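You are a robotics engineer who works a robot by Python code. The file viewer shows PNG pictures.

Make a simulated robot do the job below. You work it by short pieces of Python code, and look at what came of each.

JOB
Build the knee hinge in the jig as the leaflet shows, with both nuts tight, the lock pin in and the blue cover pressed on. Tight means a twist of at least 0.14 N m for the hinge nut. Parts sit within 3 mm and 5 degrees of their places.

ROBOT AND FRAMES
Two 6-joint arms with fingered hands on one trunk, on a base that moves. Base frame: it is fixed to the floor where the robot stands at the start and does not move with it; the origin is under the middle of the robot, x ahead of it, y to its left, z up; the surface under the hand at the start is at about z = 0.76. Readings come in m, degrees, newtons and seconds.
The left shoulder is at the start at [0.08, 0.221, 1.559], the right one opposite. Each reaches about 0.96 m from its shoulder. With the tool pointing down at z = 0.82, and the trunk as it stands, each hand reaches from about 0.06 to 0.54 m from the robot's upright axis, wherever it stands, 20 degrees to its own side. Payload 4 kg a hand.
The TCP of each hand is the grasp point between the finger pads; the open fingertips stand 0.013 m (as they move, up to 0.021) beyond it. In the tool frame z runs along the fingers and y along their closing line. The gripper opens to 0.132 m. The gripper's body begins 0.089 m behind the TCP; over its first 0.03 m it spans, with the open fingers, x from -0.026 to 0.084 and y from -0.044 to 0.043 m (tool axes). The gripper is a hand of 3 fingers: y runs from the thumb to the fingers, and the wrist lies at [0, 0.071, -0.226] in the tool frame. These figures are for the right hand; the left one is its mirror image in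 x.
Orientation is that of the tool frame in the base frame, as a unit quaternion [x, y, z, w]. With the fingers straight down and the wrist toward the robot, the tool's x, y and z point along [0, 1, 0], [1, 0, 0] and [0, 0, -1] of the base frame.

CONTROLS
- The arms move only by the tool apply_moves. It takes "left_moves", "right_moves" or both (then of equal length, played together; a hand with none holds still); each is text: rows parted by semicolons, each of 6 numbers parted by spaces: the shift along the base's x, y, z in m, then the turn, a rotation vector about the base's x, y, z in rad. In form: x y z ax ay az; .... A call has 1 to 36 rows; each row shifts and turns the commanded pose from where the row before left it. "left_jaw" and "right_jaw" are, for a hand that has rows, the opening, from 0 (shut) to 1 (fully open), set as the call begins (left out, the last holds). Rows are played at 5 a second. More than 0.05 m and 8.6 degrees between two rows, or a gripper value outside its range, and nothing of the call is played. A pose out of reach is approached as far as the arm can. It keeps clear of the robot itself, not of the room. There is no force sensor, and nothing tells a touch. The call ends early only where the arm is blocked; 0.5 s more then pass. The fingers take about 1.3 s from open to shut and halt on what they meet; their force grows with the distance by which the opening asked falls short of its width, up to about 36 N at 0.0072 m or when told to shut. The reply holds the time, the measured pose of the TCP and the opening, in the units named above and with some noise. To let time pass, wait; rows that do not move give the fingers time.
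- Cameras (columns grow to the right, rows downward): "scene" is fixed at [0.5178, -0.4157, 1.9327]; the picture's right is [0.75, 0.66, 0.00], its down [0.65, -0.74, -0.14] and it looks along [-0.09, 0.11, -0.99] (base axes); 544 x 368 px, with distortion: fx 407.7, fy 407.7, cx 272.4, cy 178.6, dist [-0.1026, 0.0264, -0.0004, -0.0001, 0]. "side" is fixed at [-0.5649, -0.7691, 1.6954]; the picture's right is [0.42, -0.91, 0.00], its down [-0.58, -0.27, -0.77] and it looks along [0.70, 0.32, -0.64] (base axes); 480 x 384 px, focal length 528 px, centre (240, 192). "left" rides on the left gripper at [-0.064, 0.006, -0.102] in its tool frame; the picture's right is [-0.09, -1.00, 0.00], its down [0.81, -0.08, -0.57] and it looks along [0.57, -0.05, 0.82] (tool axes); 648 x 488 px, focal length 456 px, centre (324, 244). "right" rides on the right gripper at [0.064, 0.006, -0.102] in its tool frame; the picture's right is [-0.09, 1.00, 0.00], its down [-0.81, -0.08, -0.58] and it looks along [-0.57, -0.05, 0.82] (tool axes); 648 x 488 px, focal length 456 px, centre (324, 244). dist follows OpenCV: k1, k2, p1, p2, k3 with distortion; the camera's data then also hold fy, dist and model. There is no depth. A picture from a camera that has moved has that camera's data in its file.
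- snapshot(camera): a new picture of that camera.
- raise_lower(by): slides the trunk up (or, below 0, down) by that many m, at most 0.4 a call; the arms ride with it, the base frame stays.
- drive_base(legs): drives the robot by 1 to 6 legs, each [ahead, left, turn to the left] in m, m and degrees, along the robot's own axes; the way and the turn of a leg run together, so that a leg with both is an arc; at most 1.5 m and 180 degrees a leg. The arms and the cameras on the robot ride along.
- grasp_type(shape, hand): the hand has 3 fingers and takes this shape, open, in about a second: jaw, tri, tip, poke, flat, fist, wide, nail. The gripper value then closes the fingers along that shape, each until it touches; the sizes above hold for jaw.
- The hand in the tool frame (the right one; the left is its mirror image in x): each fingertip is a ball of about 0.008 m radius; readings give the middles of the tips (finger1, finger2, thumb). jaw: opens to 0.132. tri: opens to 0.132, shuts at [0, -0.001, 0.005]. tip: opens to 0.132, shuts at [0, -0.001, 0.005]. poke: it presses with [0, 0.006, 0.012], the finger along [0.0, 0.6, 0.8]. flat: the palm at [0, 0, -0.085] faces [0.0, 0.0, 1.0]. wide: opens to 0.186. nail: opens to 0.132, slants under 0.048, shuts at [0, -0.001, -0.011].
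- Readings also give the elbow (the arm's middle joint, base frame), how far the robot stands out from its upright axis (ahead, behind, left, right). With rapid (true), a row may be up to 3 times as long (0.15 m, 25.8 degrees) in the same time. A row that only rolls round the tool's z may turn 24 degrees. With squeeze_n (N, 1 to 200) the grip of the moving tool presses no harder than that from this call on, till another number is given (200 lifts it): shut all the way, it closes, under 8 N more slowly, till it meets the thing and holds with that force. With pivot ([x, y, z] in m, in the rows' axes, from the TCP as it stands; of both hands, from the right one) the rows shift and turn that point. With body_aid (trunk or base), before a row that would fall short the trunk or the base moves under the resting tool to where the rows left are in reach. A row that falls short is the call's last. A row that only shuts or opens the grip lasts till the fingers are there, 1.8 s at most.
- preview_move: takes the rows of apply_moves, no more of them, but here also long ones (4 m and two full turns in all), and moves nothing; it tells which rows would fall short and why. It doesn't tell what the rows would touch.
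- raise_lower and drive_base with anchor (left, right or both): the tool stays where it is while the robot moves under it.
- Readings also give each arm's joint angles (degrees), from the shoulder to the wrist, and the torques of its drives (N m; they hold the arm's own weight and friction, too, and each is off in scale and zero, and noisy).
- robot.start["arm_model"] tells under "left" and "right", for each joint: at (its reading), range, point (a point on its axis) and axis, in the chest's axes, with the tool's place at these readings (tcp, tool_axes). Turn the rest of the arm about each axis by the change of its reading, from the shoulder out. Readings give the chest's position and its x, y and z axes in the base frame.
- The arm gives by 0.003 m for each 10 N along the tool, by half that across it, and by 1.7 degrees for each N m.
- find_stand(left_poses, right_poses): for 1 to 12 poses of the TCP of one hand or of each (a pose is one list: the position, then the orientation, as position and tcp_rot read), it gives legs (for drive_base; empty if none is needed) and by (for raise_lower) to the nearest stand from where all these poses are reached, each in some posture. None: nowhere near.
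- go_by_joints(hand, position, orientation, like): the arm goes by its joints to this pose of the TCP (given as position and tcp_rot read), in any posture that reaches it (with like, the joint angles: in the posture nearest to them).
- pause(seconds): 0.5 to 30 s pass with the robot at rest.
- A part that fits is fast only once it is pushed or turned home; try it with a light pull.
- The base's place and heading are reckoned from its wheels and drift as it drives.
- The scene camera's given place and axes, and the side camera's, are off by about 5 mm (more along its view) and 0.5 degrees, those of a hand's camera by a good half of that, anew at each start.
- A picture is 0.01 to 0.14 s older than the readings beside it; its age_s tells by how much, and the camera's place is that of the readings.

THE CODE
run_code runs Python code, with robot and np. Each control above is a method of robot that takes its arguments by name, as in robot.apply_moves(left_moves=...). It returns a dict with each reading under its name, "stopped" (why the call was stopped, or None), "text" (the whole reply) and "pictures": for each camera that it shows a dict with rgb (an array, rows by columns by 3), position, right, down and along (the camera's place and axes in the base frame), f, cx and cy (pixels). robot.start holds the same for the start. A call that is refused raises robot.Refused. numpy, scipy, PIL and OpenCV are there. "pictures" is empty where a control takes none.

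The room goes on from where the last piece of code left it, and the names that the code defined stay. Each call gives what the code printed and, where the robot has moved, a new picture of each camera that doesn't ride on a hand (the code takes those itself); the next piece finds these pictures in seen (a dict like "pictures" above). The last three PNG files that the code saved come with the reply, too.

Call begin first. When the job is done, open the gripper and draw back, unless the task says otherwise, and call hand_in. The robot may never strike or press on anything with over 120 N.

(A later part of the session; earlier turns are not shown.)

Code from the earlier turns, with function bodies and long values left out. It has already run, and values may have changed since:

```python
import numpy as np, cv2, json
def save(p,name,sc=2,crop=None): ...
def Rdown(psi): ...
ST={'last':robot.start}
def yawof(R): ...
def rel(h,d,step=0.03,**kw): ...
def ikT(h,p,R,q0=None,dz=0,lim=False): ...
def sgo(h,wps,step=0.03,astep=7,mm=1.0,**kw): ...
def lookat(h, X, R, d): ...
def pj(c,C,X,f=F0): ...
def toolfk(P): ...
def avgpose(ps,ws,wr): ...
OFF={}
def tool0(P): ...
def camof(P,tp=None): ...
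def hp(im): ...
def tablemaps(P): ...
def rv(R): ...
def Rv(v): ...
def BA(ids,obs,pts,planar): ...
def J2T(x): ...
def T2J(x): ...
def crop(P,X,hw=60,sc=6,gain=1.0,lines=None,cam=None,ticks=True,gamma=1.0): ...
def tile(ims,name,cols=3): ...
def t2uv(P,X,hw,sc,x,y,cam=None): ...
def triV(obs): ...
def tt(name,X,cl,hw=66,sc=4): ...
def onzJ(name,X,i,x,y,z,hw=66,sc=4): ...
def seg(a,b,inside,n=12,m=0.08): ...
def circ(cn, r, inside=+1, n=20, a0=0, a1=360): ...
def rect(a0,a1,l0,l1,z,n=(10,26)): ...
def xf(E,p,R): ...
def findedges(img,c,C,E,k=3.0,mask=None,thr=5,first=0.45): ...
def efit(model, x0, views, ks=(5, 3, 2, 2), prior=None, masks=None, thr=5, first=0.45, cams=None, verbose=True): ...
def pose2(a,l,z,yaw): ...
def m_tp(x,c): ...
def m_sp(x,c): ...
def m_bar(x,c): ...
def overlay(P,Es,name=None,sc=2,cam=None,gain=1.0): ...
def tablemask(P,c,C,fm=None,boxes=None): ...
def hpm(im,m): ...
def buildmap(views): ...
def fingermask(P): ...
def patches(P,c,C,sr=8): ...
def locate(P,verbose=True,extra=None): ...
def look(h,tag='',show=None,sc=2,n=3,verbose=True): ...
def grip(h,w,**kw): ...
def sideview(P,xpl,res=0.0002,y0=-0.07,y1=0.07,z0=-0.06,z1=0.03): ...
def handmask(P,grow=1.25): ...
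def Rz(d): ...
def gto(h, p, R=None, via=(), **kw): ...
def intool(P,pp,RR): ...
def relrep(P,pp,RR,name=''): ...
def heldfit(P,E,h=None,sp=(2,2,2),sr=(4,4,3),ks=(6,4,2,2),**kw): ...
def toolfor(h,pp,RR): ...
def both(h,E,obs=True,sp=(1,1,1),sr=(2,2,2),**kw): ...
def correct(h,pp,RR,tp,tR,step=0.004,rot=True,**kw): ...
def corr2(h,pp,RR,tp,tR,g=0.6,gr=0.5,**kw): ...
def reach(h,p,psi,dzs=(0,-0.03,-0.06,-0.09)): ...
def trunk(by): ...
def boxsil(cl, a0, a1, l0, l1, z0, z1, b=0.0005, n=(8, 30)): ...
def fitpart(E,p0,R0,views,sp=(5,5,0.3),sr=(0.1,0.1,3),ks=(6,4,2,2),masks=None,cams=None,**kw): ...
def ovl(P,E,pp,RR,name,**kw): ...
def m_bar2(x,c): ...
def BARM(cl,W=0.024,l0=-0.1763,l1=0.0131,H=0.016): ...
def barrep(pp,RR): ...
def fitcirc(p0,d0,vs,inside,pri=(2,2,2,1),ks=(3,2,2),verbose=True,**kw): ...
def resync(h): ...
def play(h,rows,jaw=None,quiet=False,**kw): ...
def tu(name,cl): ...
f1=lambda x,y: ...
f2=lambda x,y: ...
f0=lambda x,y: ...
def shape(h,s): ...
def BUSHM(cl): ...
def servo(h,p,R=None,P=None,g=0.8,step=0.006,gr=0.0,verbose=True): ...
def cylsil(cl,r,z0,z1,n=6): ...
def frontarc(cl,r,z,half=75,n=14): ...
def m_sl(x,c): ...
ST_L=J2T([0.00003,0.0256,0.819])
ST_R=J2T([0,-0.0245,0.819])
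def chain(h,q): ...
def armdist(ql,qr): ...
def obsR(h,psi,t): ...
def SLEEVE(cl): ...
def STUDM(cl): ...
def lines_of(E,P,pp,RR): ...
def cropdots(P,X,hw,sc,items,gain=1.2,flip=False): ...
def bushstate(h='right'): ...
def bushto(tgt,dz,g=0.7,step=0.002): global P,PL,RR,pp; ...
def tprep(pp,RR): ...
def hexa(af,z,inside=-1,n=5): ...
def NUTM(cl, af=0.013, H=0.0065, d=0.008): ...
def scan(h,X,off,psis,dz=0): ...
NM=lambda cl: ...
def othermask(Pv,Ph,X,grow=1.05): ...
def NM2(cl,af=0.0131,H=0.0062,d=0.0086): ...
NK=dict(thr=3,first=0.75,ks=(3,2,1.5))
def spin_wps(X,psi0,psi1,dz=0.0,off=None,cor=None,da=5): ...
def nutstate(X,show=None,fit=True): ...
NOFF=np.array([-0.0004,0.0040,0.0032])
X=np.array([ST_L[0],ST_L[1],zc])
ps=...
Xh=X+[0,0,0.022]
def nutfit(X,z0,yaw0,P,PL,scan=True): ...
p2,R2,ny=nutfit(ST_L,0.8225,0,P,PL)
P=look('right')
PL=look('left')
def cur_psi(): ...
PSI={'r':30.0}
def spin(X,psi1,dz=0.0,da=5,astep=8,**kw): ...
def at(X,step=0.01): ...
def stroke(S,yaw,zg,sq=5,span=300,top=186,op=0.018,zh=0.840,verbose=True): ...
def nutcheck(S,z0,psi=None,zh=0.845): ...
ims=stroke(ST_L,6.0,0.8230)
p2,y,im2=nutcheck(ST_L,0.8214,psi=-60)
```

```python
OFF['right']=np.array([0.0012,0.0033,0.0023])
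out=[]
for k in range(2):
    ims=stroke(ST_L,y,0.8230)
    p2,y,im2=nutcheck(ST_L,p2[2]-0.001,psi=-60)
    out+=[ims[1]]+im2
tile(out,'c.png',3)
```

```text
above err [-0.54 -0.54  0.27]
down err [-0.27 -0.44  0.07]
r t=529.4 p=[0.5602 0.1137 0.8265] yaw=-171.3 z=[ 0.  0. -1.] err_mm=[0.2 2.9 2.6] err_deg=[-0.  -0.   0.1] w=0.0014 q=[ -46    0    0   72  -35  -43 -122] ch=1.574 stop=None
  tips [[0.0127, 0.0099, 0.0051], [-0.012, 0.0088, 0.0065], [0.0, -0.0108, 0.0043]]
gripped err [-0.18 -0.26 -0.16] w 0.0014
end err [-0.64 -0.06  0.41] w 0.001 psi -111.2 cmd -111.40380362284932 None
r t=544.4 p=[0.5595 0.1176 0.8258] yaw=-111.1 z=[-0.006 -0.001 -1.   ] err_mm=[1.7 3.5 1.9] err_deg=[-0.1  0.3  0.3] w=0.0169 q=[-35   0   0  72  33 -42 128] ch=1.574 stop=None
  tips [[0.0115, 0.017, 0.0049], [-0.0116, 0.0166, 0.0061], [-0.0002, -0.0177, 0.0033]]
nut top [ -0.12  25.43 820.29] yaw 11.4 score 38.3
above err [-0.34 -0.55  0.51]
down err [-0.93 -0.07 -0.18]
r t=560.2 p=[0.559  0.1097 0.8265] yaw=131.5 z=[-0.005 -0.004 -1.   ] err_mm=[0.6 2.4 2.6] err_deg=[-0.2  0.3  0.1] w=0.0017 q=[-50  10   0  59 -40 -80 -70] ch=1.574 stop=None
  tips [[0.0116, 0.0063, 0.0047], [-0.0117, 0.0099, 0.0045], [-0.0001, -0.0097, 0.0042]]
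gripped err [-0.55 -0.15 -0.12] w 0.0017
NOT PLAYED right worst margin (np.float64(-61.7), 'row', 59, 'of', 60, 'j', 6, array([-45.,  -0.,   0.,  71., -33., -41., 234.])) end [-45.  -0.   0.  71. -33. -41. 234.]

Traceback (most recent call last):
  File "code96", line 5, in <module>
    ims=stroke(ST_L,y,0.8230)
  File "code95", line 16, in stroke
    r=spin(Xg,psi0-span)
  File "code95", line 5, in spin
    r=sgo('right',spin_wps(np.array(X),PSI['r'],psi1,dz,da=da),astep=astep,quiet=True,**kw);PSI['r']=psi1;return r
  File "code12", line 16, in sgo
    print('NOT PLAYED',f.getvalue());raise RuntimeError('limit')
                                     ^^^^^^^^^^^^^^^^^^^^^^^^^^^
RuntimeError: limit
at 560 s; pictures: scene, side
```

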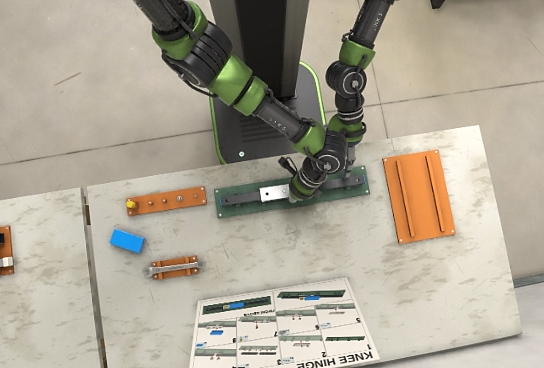

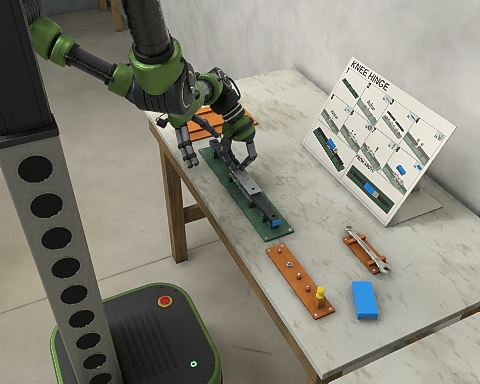

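```python
def finish(S,zg,psi1,op=0.018,zh=0.840):
    Xh=np.r_[S[:2],zh];Xg=np.r_[S[:2],zg]
    r=spin(Xg,psi1)
    P=look('right',verbose=False);y1=yawof(P['tool'][1]);t1=ST['last']['right_joint torques'][6]
    print('end err',((P['tool'][0]+P['tool'][1]@NOFF-Xg)*1e3).round(2),'w',P['w'],'psi',round(y1,2),'cmd',round(psi1,2),r['stopped'],'tips y',P['tips'][:,1])
    PL=look('left',verbose=False)
    ims=[crop(P,Xg,60,5,1.2),np.ascontiguousarray(crop(PL,Xg,50,6,1.4,ticks=False)[::-1,::-1])]
    grip('right',op,n=4);P=look('right',verbose=False);print('spring back',round(yawof(P['tool'][1])-y1,2),'tq',t1,ST['last']['right_joint torques'][6]);at(Xh)
    return ims
def stroke(S,yaw,zg,sq=5,end=-120,top=192,op=0.018,zh=0.840,span=None):
    psi0=yaw+60*np.floor((top-yaw)/60)
    Xh=np.r_[S[:2],zh];Xg=np.r_[S[:2],zg]
    spin(Xh,psi0);at(Xg+[0,0,0.003])
    at(Xg,0.003);P=look('right',verbose=False);print('psi0',round(psi0,1),'down err',((P['tool'][0]+P['tool'][1]@NOFF-Xg)*1e3).round(2))
    grip('right',0,n=6,squeeze_n=sq)
    return finish(S,zg,end if span is None else max(end,psi0-span),op,zh)
ims=finish(ST_L,0.8230,-120)
p2,y,im2=nutcheck(ST_L,p2[2]-0.001,psi=-60)
out=[ims[1]]+im2
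ims=stroke(ST_L,y,0.8228)
p2,y,im2=nutcheck(ST_L,p2[2]-0.001,psi=-60)
out+=[ims[1]]+im2
tile(out,'c.png',3)
```

```text
end err [-0.39  0.24  1.75] w 0.0011 psi -120.23 cmd -120 None tips y [ 0.0062  0.0074 -0.0074]
r t=573.3 p=[0.5587 0.1169 0.8259] yaw=-120.0 z=[-0.002  0.004 -1.   ] err_mm=[0.4 3.1 2. ] err_deg=[ 0.2  0.1 -0. ] w=0.0195 q=[-37  -2   0  73  26 -36 141] ch=1.574 stop=None
  tips [[0.0119, 0.0171, 0.0048], [-0.0121, 0.0167, 0.0048], [-0.0001, -0.0173, 0.0043]]
spring back 0.15 tq 0.07 0.02
nut top [ -0.08  25.42 819.43] yaw 12.8 score 42.2
psi0 132.8 down err [-1.07 -0.24  0.29]
r t=590.3 p=[0.5582 0.1106 0.827 ] yaw=132.5 z=[ 0.  0. -1.] err_mm=[-0.2  3.3  3.3] err_deg=[ 0.   0.  -0.3] w=0.0001 q=[-50  10   0  60 -40 -79 -71] ch=1.574 stop=None
  tips [[0.0125, 0.0059, 0.005], [-0.0124, 0.01, 0.0061], [0.0001, -0.0088, 0.0038]]
end err [-0.37 -0.03  1.76] w 0.0001 psi -120.33 cmd -120 None tips y [ 0.0038  0.0081 -0.0061]
r t=603.4 p=[0.5592 0.118  0.8264] yaw=-120.2 z=[-0.002 -0.    -1.   ] err_mm=[0.9 4.2 2.7] err_deg=[-0.   0.1 -0.2] w=0.0170 q=[-37  -2   0  73  25 -36 142] ch=1.573 stop=None
  tips [[0.0125, 0.017, 0.0065], [-0.0124, 0.0173, 0.005], [-0.0002, -0.0179, 0.0039]]
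spring back 0.02 tq 0.24 0.02
nut top [ -0.18  25.23 818.7 ] yaw 12.2 score 42.9
at 607 s; pictures: scene, side, c.png
```

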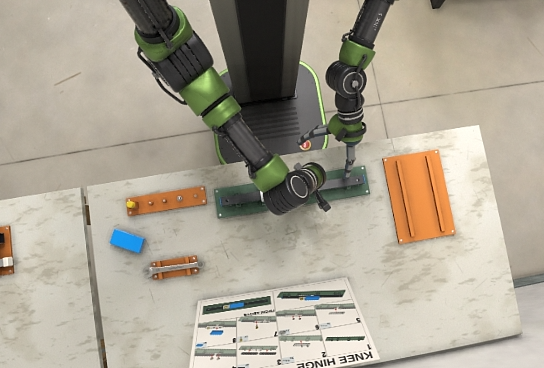

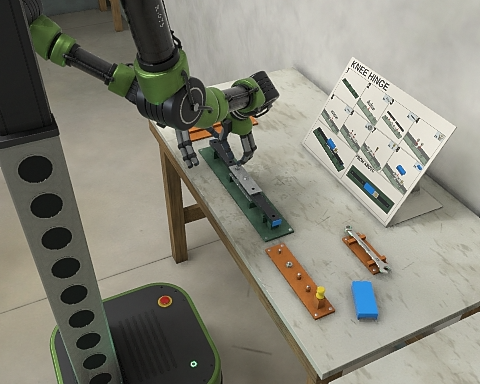

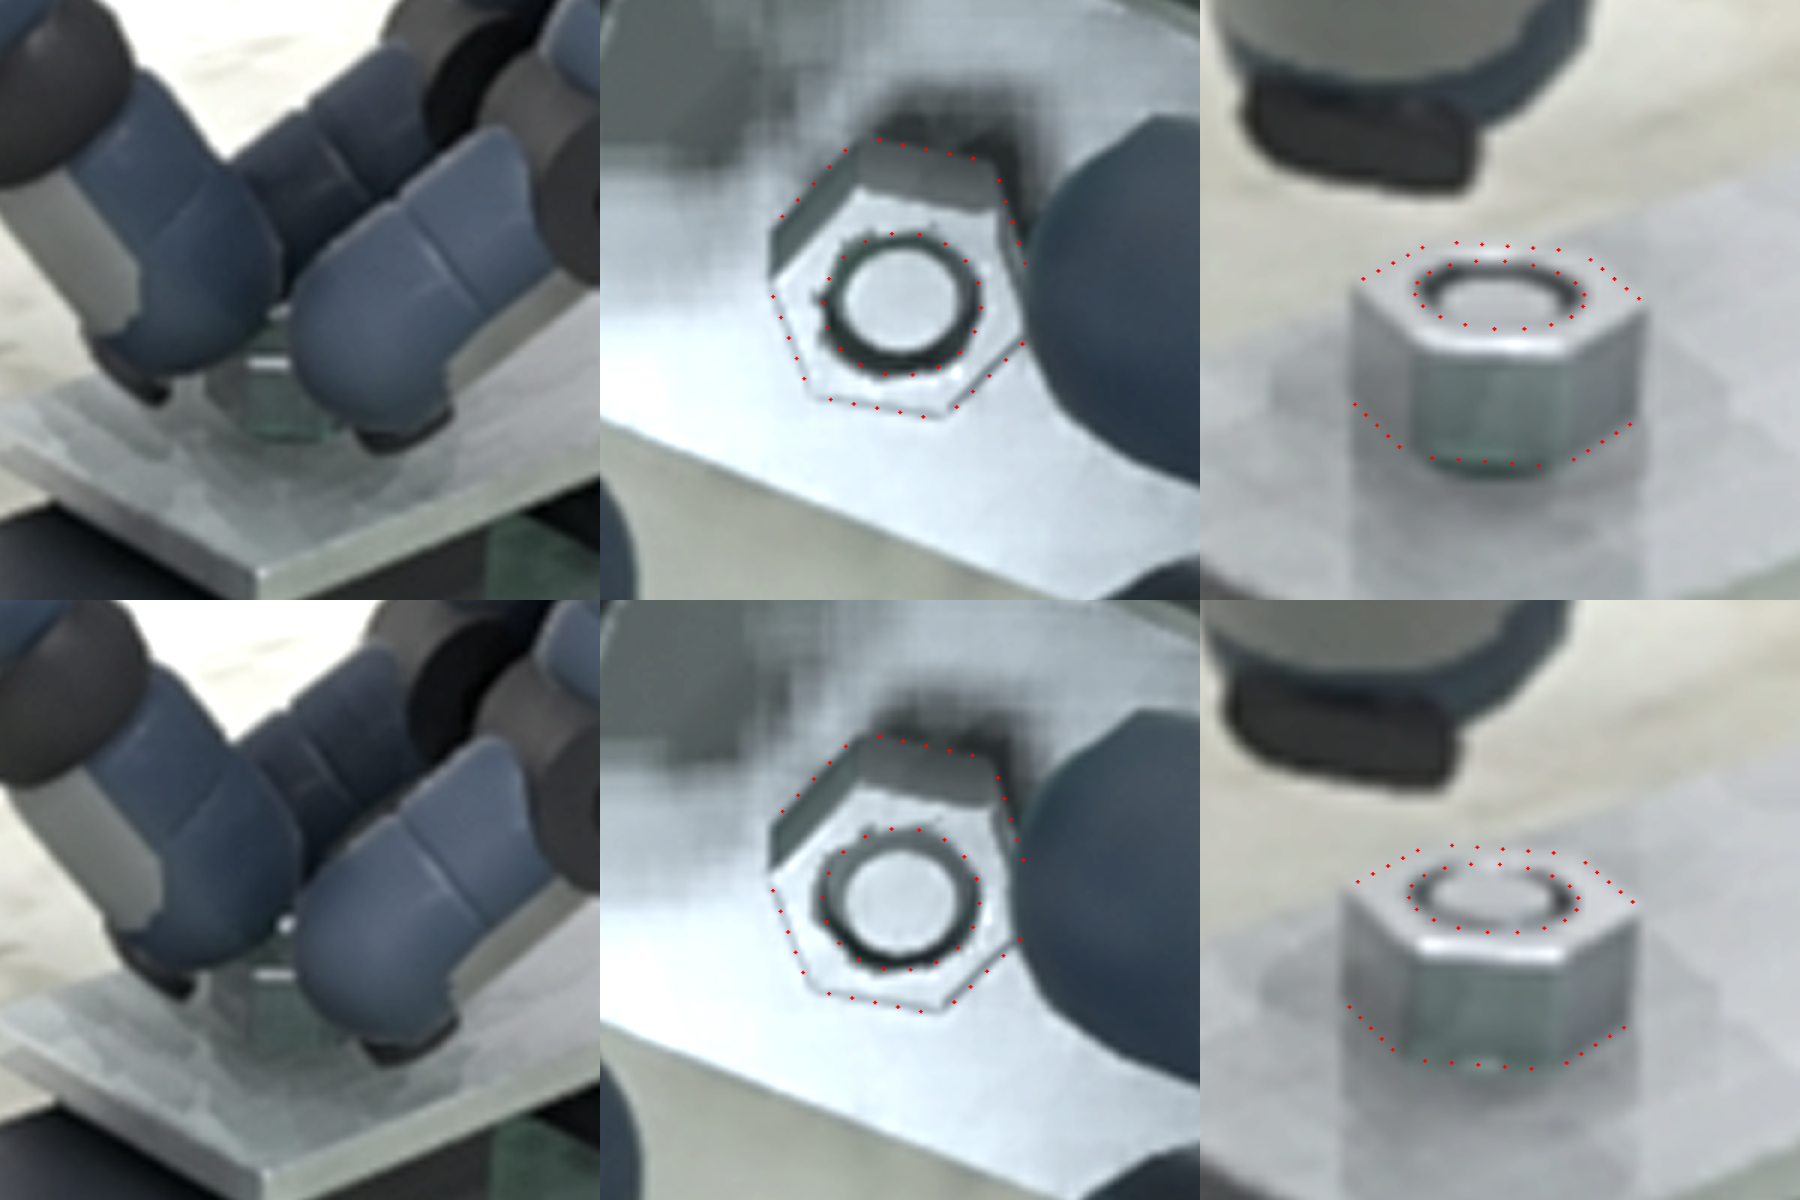

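```python
ims=stroke(ST_L,y,0.8218,top=195)
p2,y,im2=nutcheck(ST_L,p2[2]-0.001,psi=-60)
out=[ims[1]]+im2
tile(out,'c.png',3)
```

```text
psi0 192.2 down err [-0.81 -0.73  0.21]
r t=622.2 p=[0.5597 0.1127 0.8259] yaw=-167.9 z=[ 0.004 -0.001 -1.   ] err_mm=[-0.2  1.7  3.2] err_deg=[-0.1 -0.2 -0.1] w=0.0014 q=[ -46   -1    0   72  -34  -41 -126] ch=1.573 stop=None
  tips [[0.0125, 0.0032, 0.0034], [-0.0121, 0.0076, 0.0051], [0.0007, -0.0098, 0.0032]]
end err [-0.15 -1.03  0.37] w 0.0 psi -120.43 cmd -120 None tips y [ 0.0006  0.0073 -0.0089]
r t=638.0 p=[0.5591 0.1164 0.8254] yaw=-120.4 z=[-0.002  0.002 -1.   ] err_mm=[0.7 2.6 2.7] err_deg=[ 0.1  0.1 -0.4] w=0.0187 q=[-37  -2   0  73  25 -36 142] ch=1.573 stop=None
  tips [[0.0119, 0.0164, 0.0054], [-0.0117, 0.016, 0.0045], [-0.0002, -0.0189, 0.0044]]
spring back 0.0 tq 0.16 0.02
nut top [ -0.45  24.92 817.75] yaw 1.3 score 46.9
at 642 s; pictures: scene, side, c.png
```

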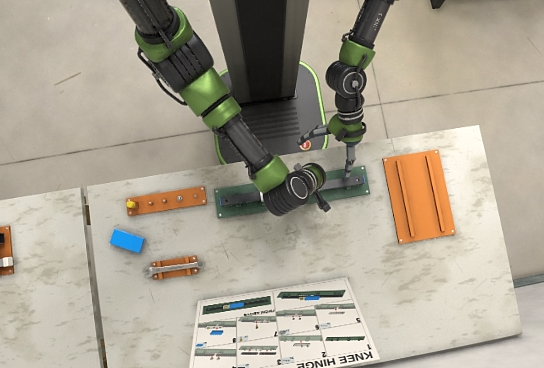

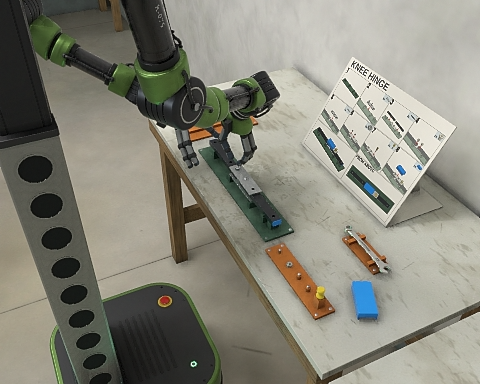

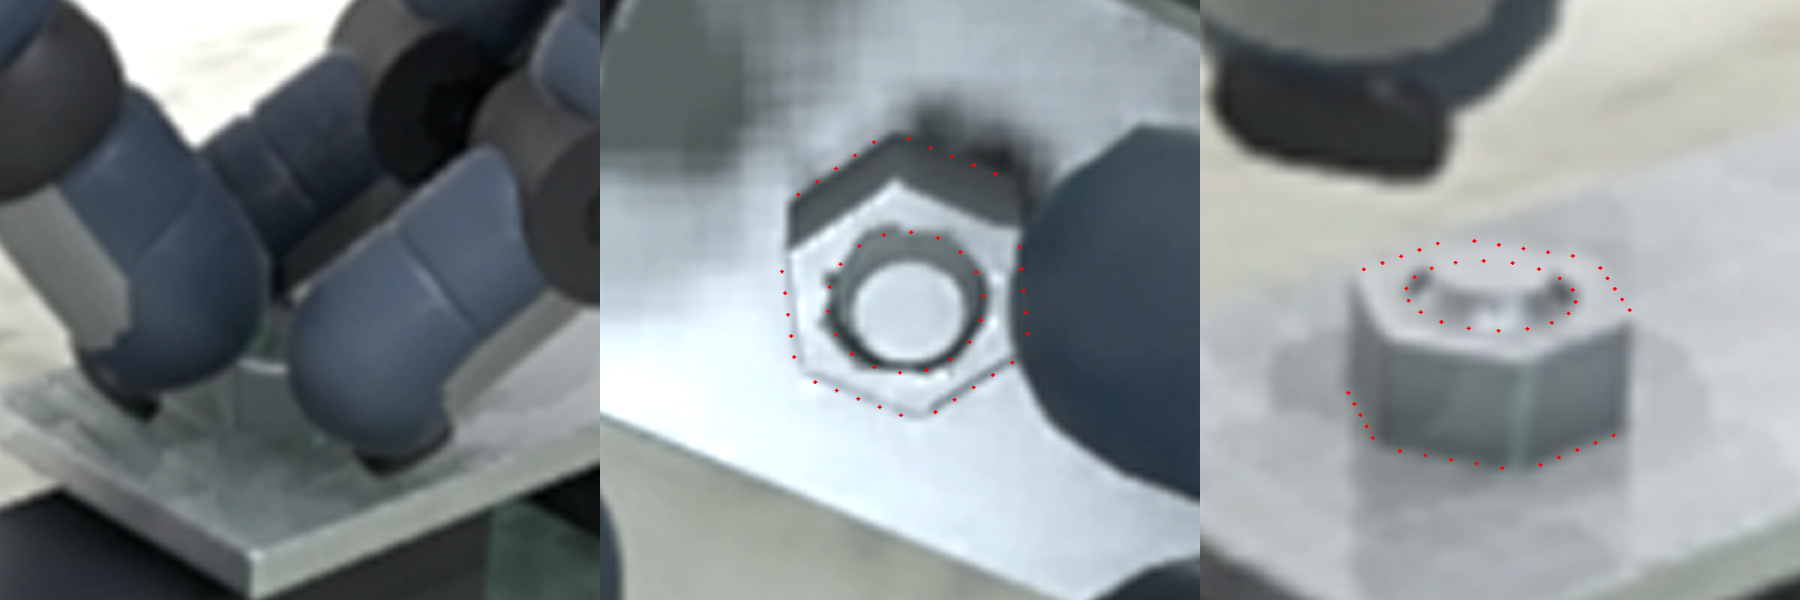

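```python
NOFF=np.array([0.0002,0.0032,0.0032])
SL=np.r_[p2[:2]*0.5+ST_L[:2]*0.5,0.819]
ims=stroke(SL,y,0.8215,sq=10,top=65,span=100)
p2,y,im2=nutcheck(ST_L,p2[2],psi=-60)
out=[ims[0],ims[1]]+im2
tile(out,'c.png',2)
```

```text
psi0 61.3 down err [ 0.19 -1.46  0.11]
r t=652.1 p=[0.5553 0.1093 0.8252] yaw=61.0 z=[ 0.002  0.    -1.   ] err_mm=[0.9 2.1 2.8] err_deg=[ 0.  -0.1 -0.2] w=0.0000 q=[ -44   22    0   41  -12 -101  -16] ch=1.573 stop=None
  tips [[0.0117, 0.0084, 0.0061], [-0.0116, 0.0049, 0.005], [0.0005, -0.0079, 0.0036]]
end err [ 0.01 -0.22  1.75] w 0.0 psi -38.8 cmd -38.73 None tips y [ 0.0012  0.0031 -0.0045]
r t=658.7 p=[0.5536 0.1143 0.8256] yaw=-39.1 z=[-0.006 -0.003 -1.   ] err_mm=[0.4 2.2 3.2] err_deg=[-0.2  0.3 -0.4] w=0.0181 q=[-32  12   0  56  38 -85  61] ch=1.574 stop=None
  tips [[0.0123, 0.0167, 0.0048], [-0.0126, 0.0164, 0.0045], [0.0001, -0.018, 0.0044]]
spring back -0.28 tq 0.06 0.1
nut top [  0.05  24.68 817.43] yaw 2.6 score 44.9
at 661 s; pictures: scene, side, c.png
```

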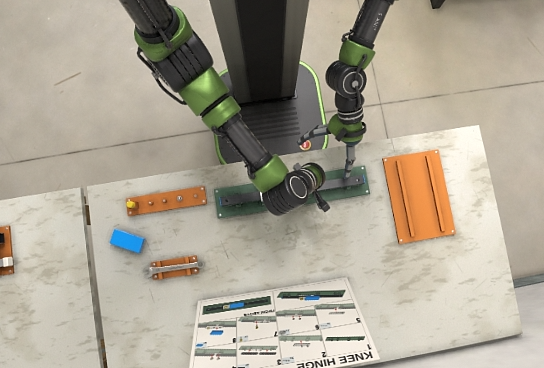

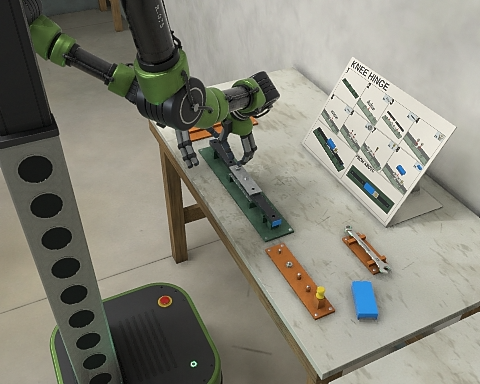

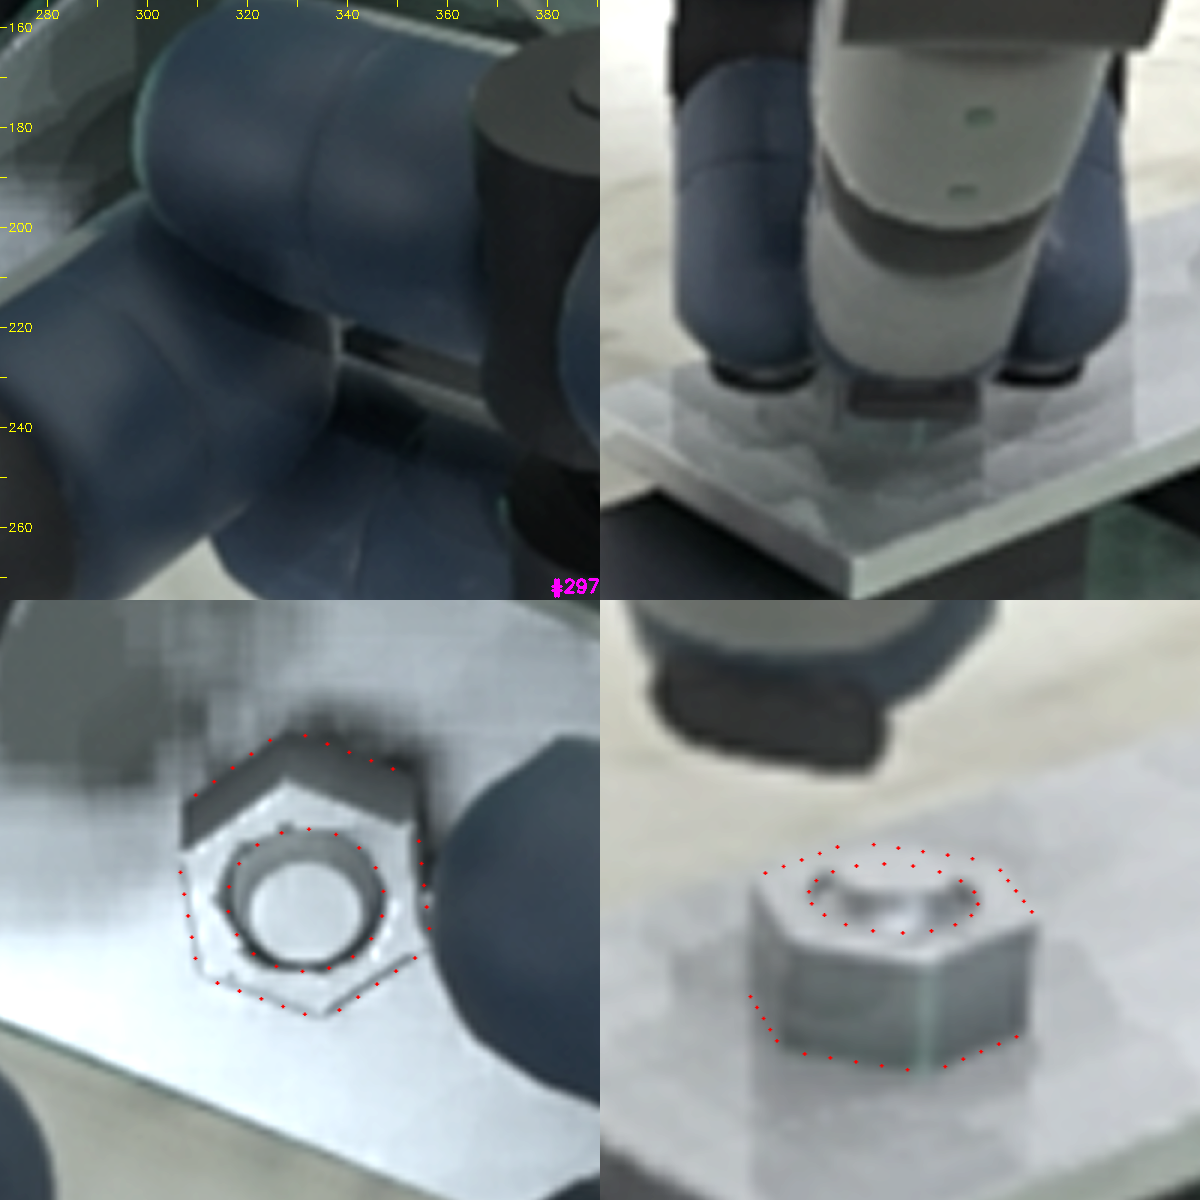

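```python
spin(np.r_[ST_L[:2],0.845],-60)
gto('right',[0.575,0.0,0.87],Rdown(-50),via=[([0.57,0.08,0.86],Rdown(-60))],quiet=True);PSI['r']=-50
gto('right',[0.58,-0.01,0.87],Rdown(45),quiet=True);PSI['r']=45
shape('right','nail')
out=[]
for w in (0.023,0.013,0.0):
    grip('right',w,n=6,squeeze_n=5)
    P=look('right');PL=look('left',verbose=False)
    Xc=P['tool'][0]+[0,0,0.005]
    out+=[crop(P,Xc,100,3,1.3),np.ascontiguousarray(crop(PL,Xc,50,6,1.4,ticks=False)[::-1,::-1])]
tile(out[0::2]+out[1::2],'c.png',3)
```

```text
NOT PLAYED right worst margin (np.float64(-1.3), 'row', 10, 'of', 14, 'j', 5, array([ -23.,   11.,    0.,   66.,   -1., -116.,   -2.])) end [ -26.   10.    0.   67.  -13. -114.  -20.]

Traceback (most recent call last):
  File "code100", line 4, in <module>
    gto('right',[0.58,-0.01,0.87],Rdown(45),quiet=True);PSI['r']=45
    ~~~^^^^^^^^^^^^^^^^^^^^^^^^^^^^^^^^^^^^^^^^^^^^^^^^
  File "code30", line 24, in gto
    return sgo(h,[(np.array(a)-OFF[h],b) for a,b in via]+[(np.array(p)-OFF[h],R)],**kw)
  File "code12", line 16, in sgo
    print('NOT PLAYED',f.getvalue());raise RuntimeError('limit')
                                     ^^^^^^^^^^^^^^^^^^^^^^^^^^^
RuntimeError: limit
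at 663 s; pictures: scene, side
```

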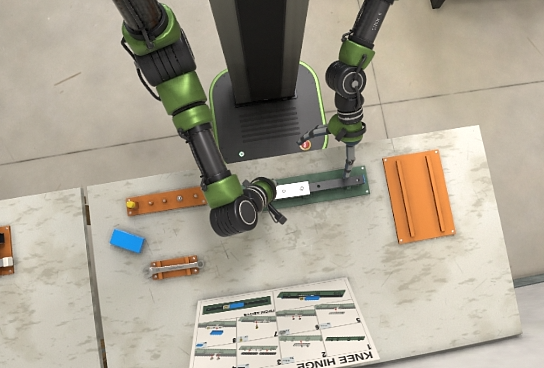

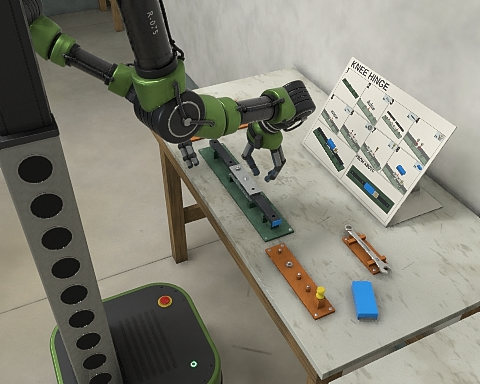

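```python
gto('right',[0.61,0.06,0.85],Rdown(45),via=[([0.61,0.02,0.855],Rdown(-50))],quiet=True);PSI['r']=45
shape('right','nail')
out=[]
for w in (0.023,0.013,0.0):
    grip('right',w,n=6,squeeze_n=5)
    P=look('right');PL=look('left',verbose=False)
    Xc=P['tool'][0]+[0,0,0.005]
    out+=[crop(P,Xc,100,3,1.3),np.ascontiguousarray(crop(PL,Xc,50,6,1.4,ticks=False)[::-1,::-1])]
tile(out[0::2]+out[1::2],'c.png',3)
```

```text
nail 0.1294 [[0.0123, 0.0689, 0.0071], [-0.0123, 0.0708, 0.0066], [0.0, -0.0722, 0.0041]] None
r t=671.1 p=[0.6095 0.059  0.8488] yaw=44.6 z=[-0.002  0.    -1.   ] err_mm=[0.7 2.3 1.1] err_deg=[ 0.   0.1 -0.4] w=0.0235 q=[ -32   23    0   44   -8 -106  -12] ch=1.575 stop=None
  tips [[0.0114, 0.0193, -0.011], [-0.0128, 0.0197, -0.0106], [0.0005, -0.0194, -0.012]]
#302 right n=541 e=0.05 d=[-0.53 -1.1  -0.99  0.03 -0.06 -0.01] tool=[609.14  58.15 848.46] true-cmd=[0.34 1.45 0.76] [ 0.01  0.09 -0.38]
r t=672.7 p=[0.6095 0.059  0.8488] yaw=44.6 z=[-0.002  0.    -1.   ] err_mm=[0.7 2.3 1.1] err_deg=[ 0.   0.1 -0.4] w=0.0126 q=[ -32   23    0   44   -8 -106  -12] ch=1.575 stop=None
  tips [[0.0121, 0.0147, -0.0103], [-0.0124, 0.0151, -0.0113], [-0.0002, -0.0153, -0.0117]]
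#304 right n=483 e=0.05 d=[-0.54 -1.12 -0.96  0.03 -0.05 -0.  ] tool=[609.13  58.13 848.49] true-cmd=[0.33 1.43 0.79] [ 0.01  0.1  -0.37]
r t=674.5 p=[0.6095 0.059  0.8488] yaw=44.6 z=[-0.002  0.    -1.   ] err_mm=[0.7 2.3 1.1] err_deg=[ 0.   0.1 -0.4] w=0.0000 q=[ -32   23    0   44   -8 -106  -12] ch=1.575 stop=None
  tips [[0.0122, 0.0047, -0.0107], [-0.0115, 0.0054, -0.0117], [-0.0002, -0.004, -0.0131]]
#306 right n=420 e=0.05 d=[-0.52 -1.1  -1.    0.02 -0.04 -0.01] tool=[609.15  58.15 848.45] true-cmd=[0.35 1.45 0.75] [-0.    0.1  -0.38]
at 675 s; pictures: scene, side, c.png
```

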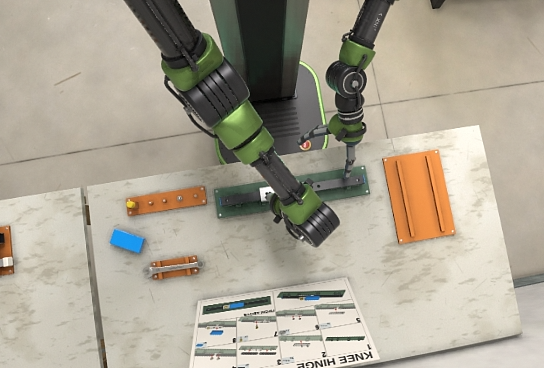

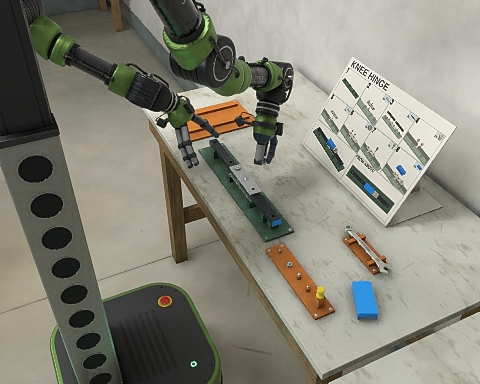

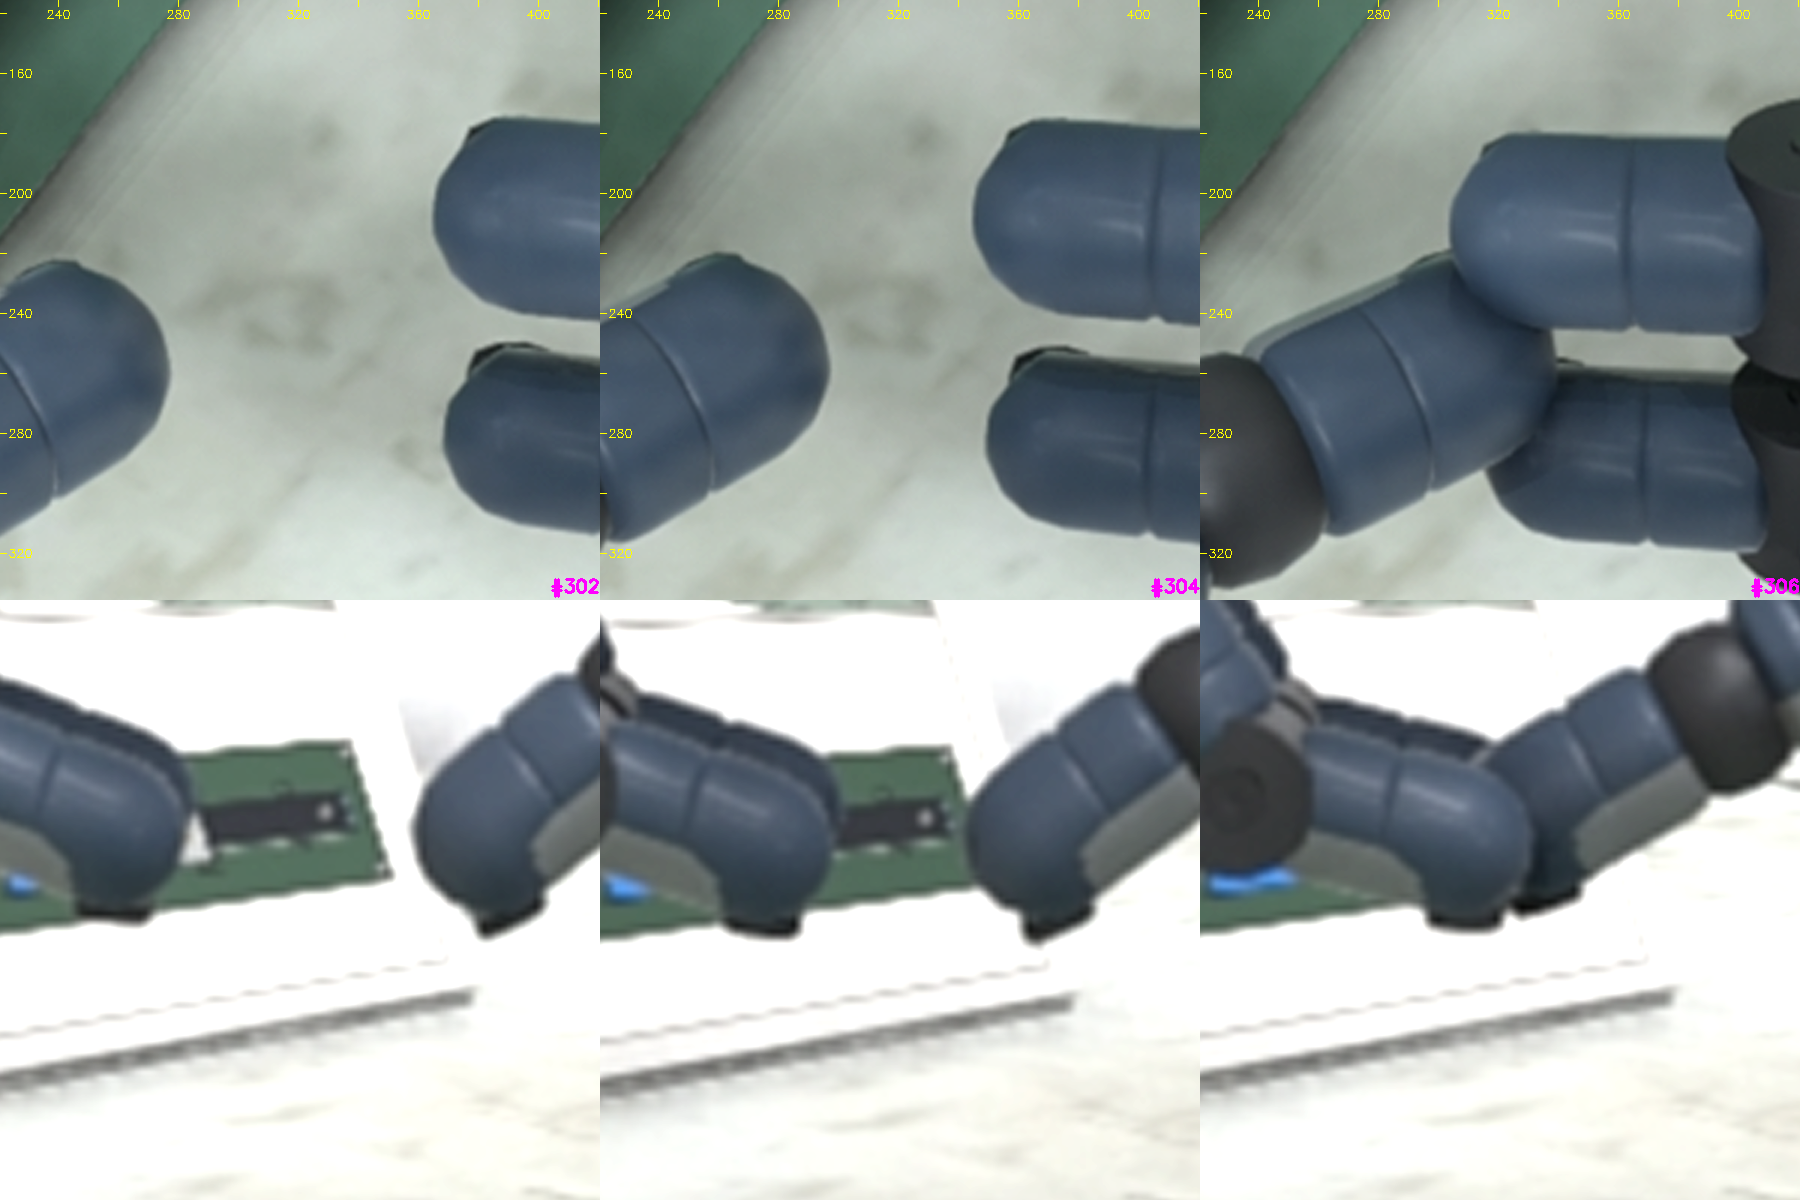

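```python
shape('right','jaw');grip('right',0.017,n=6,squeeze_n=5)
N1=np.array([0.52906,-0.23134,0.7749])
OFF['right']=np.array([0.0009,0.002,0.0023])
R=Rdown(116.8)
gto('right',N1+[0,0,0.035]-R@NOFF,R,via=[([0.60,-0.10,0.85],Rdown(80)),([0.56,-0.22,0.84],Rdown(110))]);PSI['r']=116.8
pL,RL=lookat('left',ST_R+[0,0,0.004],obsR('left',-138,35),0.225)
print(pL,ikT('left',pL,RL))
gto('left',pL,RL)
P=look('right');PL=look('left')
p2,R2=fitpart(NM2,N1,Rz(-3.2),[P],sp=(1,1,.1),sr=(.1,.1,5),masks=[handmask(P,1.05)],**NK)
print(p2,np.degrees(np.arctan2(R2[1,0],R2[0,0])))
save(P,'r.png',1.5);save(PL,'l.png',1.5)
tile([cropdots(P,p2,50,6,[(NM2,p2,R2,(255,0,0))])],'c.png',1)
```

```text
jaw 0.1292 [[0.0118, 0.0705, 0.0054], [-0.0121, 0.0678, 0.007], [0.0005, -0.0738, 0.0036]] None
r t=678.4 p=[0.6095 0.059  0.8488] yaw=44.6 z=[-0.002  0.    -1.   ] err_mm=[0.7 2.3 1.1] err_deg=[ 0.   0.1 -0.4] w=0.0167 q=[ -32   23    0   44   -8 -106  -12] ch=1.575 stop=None
  tips [[0.0108, 0.0169, 0.005], [-0.0128, 0.016, 0.005], [-0.0002, -0.0184, 0.0037]]
r t=681.6 p=[ 0.5294 -0.2342  0.8128] yaw=116.4 z=[ 0.004 -0.002 -1.   ] err_mm=[-0.4  1.9  2. ] err_deg=[-0.1 -0.2 -0.4] w=0.0167 q=[  5 -14   0  82 -43 -53 -99] ch=1.573 stop=None
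[0.4867 0.1345 0.8537] (array([-47.2187, -27.9297,   0.    ,  91.4989, -60.1003, -47.1639, -40.8952]), np.float64(3.477842291110143e-06))
l t=683.4 p=[0.4843 0.1322 0.8541] yaw=-138.2 z=[ 0.379 -0.425 -0.822] err_mm=[-0.4 -2.6  2.4] err_deg=[ 0.2  0.2 -0.2] w=0.1318 q=[-49 -28   0  92 -60 -49 -40] ch=1.573 stop=None
#308 right n=254 e=0.06 d=[-0.46 -1.16 -0.23 -0.02  0.02 -0.06] tool=[ 529.45 -235.49  812.32] true-cmd=[-0.33  0.62  1.52] [-0.11 -0.18 -0.45]
#309 left n=57 e=0.09 d=[-0.41 -1.45  0.67 -0.06  0.01  0.04] tool=[485.7  132.21 854.54] true-cmd=[ 1.04 -2.59  2.81] [ 0.07  0.25 -0.04]
n 36 med px 0.22 inl 0.83 x [ 0.05 -0.07  0.04 -0.   -0.01  0.33] sd [0.05 0.04 0.1  0.1  0.1  0.92]
[ 0.5291 -0.2314  0.7749] -2.870481326931994
at 683 s; pictures: scene, side, r.png, l.png, c.png
```

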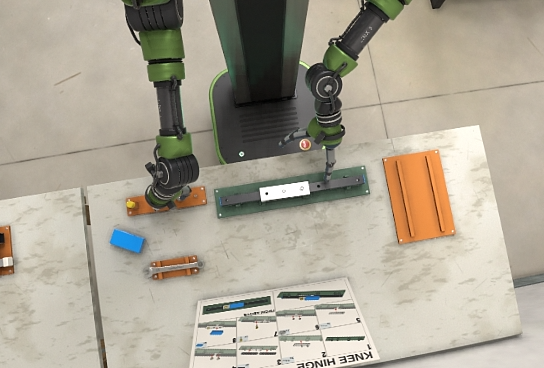

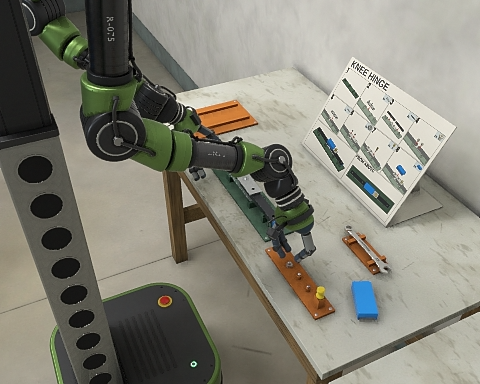

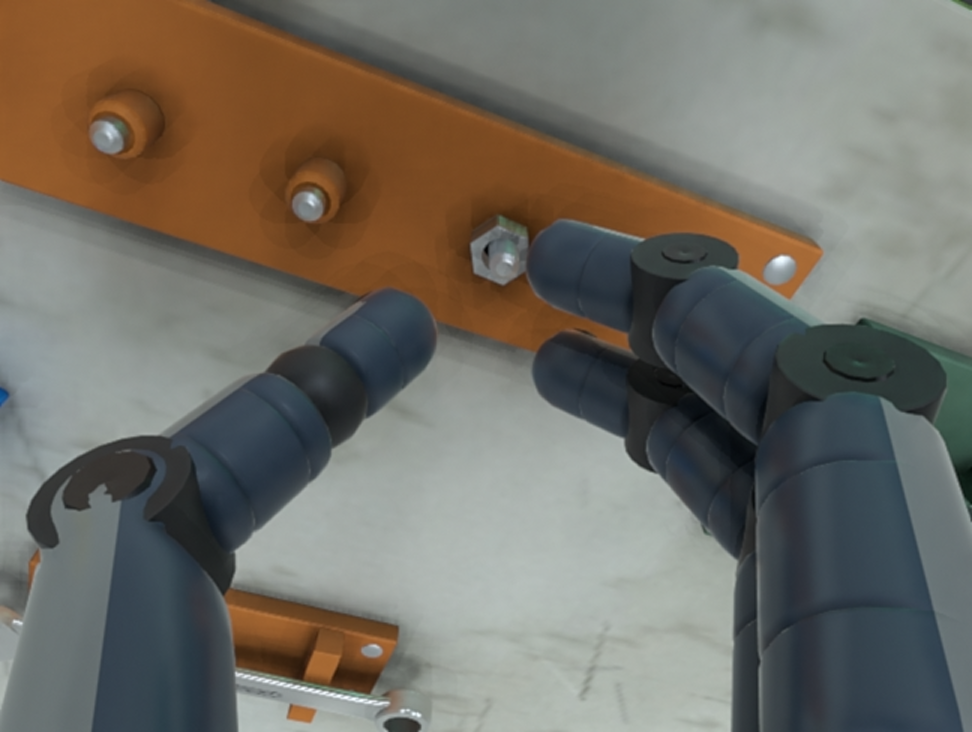

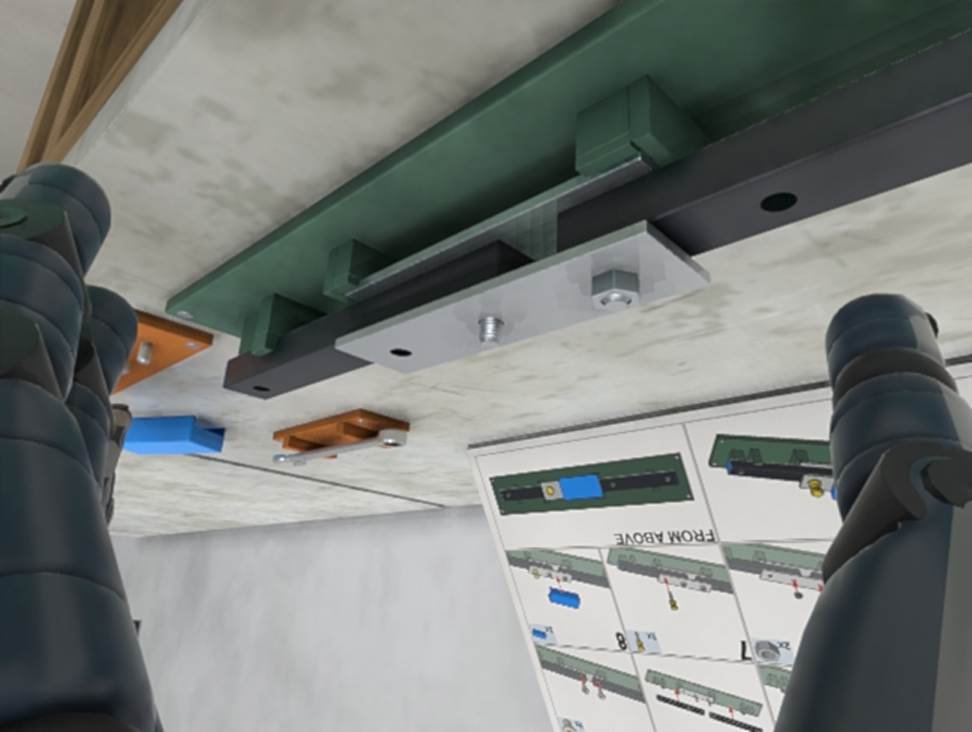

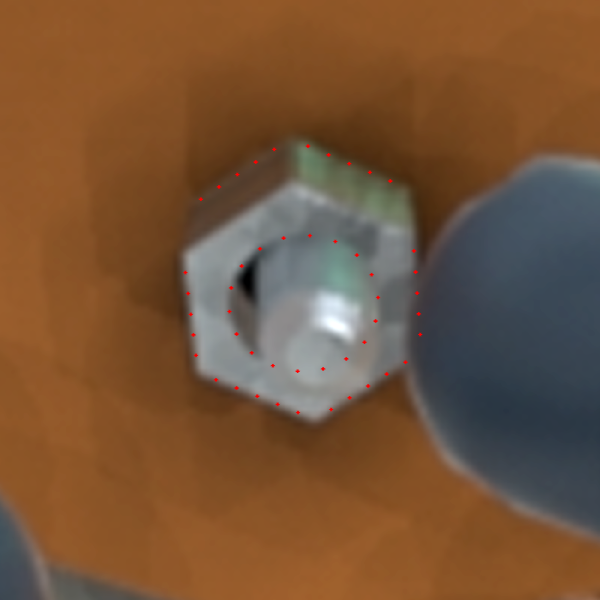

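```python
N1=p2.copy();R=Rdown(117.3)
Ng=N1+R@[0,0.0005,0]
tg=Ng-R@np.array([0,0.003,0]);tg[2]=0.7825
P=servo('right',tg+[0,0,0.012],R,P,gr=1.0,step=0.01)
P=servo('right',tg+[0,0,0.003],R,P)
P=servo('right',tg,R,P,step=0.002)
out=[crop(P,N1,75,4,1.2)]
tile(out,'c.png',1)
```

```text
servo err [ 0.07  0.28 -0.3 ] [-0.14 -0.03  0.08] n 201 true-cmd [-0.26  0.9   1.22]
  servo err [-0.45  0.23  0.55] [-0.07  0.02  0.14] n 152 true-cmd [-0.72  1.07  1.77]
  servo err [ 0.22 -0.42  0.09] [-0.13 -0.04  0.07] n 141 true-cmd [-0.42  0.61  1.86]
at 686 s; pictures: scene, side, c.png
```

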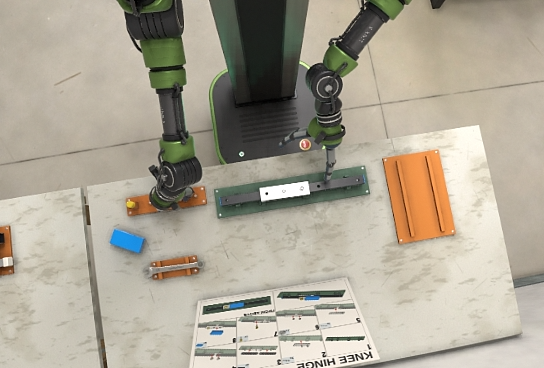

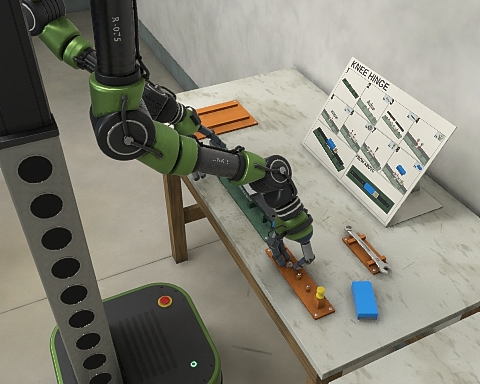

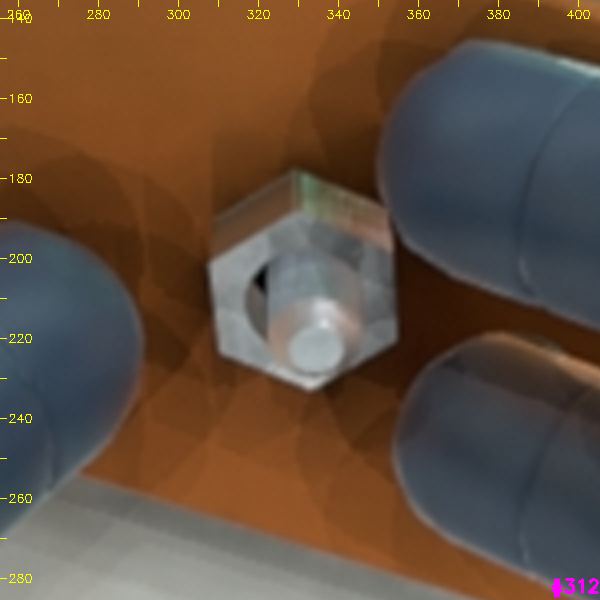

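```python
rel('right',[0,0,-0.0007],quiet=True);P=look('right')
grip('right',0,n=7,squeeze_n=5);P=look('right')
def nut_in_hand(P,p0,R0,sp=(1,1,1),sr=(2,2,6)):
    p2,R2=fitpart(NM2,p0,R0,[P],sp=sp,sr=sr,masks=[handmask(P,0.95)],**NK)
    p,R=P['tool'];a,b=R.T@(p2-p),R.T@R2;print('nut',(p2*1e3).round(2),'in tool',(a*1e3).round(2),'axis',R2[:,2].round(3),'yaw',round(np.degrees(np.arctan2(R2[1,0],R2[0,0])),1));return p2,R2,a,b
p2,R2,a,b=nut_in_hand(P,N1,Rz(-2.9),sp=(1,1,.2))
out=[cropdots(P,p2,50,6,[(NM2,p2,R2,(255,0,0))])]
rel('right',[0,0,0.004],0.002,quiet=True);P=look('right')
p2,R2,a,b=nut_in_hand(P,P['tool'][0]+P['tool'][1]@a,P['tool'][1]@b)
out+=[cropdots(P,p2,50,6,[(NM2,p2,R2,(255,0,0))])];print(P['tips'])
tile(out,'c.png',2)
```

```text
#313 right n=136 e=0.07 d=[-0.52 -1.    0.12 -0.02 -0.01  0.  ] tool=[ 530.52 -234.14  782.44] true-cmd=[-0.37  0.52  2.41] [-0.29 -0.27 -0.35]
r t=688.0 p=[ 0.5309 -0.2328  0.7833] yaw=117.5 z=[ 0.001 -0.002 -1.   ] err_mm=[-0.   1.8  3.3] err_deg=[-0.2 -0.2 -0.3] w=0.0006 q=[  5 -12   0  75 -46 -49 -95] ch=1.573 stop=None
  tips [[0.0121, 0.0058, 0.0039], [-0.0123, 0.0069, 0.0057], [0.0009, -0.0061, 0.0034]]
#314 right n=124 e=0.08 d=[-0.39 -1.05  0.37  0.01 -0.01 -0.  ] tool=[ 530.73 -234.23  782.94] true-cmd=[-0.16  0.43  2.91] [-0.26 -0.28 -0.31]
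numpy/_core/fromnumeric.py:3860: RuntimeWarning: Mean of empty slice.
  return _methods._mean(a, axis=axis, dtype=dtype,
numpy/_core/_methods.py:144: RuntimeWarning: invalid value encountered in scalar divide
  ret = ret.dtype.type(ret / rcount)
code25:41: RuntimeWarning: Mean of empty slice.
  if verbose: print('n',len(r),'med px',np.median(np.abs(r)).round(2),'inl',(np.abs(r)<0.6).mean().round(2),'x',x.round(2),'sd',sd.round(2))
n 0 med px nan inl nan x [0. 0. 0. 0. 0. 0.] sd [1.  1.  0.2 2.  2.  6. ]
nut [ 529.11 -231.41  774.94] in tool [0.14 3.27 7.99] axis [0. 0. 1.] yaw -2.9
#315 right n=129 e=0.08 d=[-0.9  -1.08 -1.07 -0.05  0.03 -0.03] tool=[ 530.41 -234.13  785.01] true-cmd=[-0.48  0.53  0.98] [-0.17 -0.2  -0.29]
n 0 med px nan inl nan x [0. 0. 0. 0. 0. 0.] sd [1. 1. 1. 2. 2. 6.]
nut [ 528.77 -231.31  777.01] in tool [0.14 3.27 7.99] axis [ 0.001 -0.002  1.   ] yaw -2.9
[[ 0.0115  0.0043  0.0033]
 [-0.0117  0.0055  0.0043]
 [ 0.0001 -0.0047  0.0034]]
at 689 s; pictures: scene, side, c.png
```

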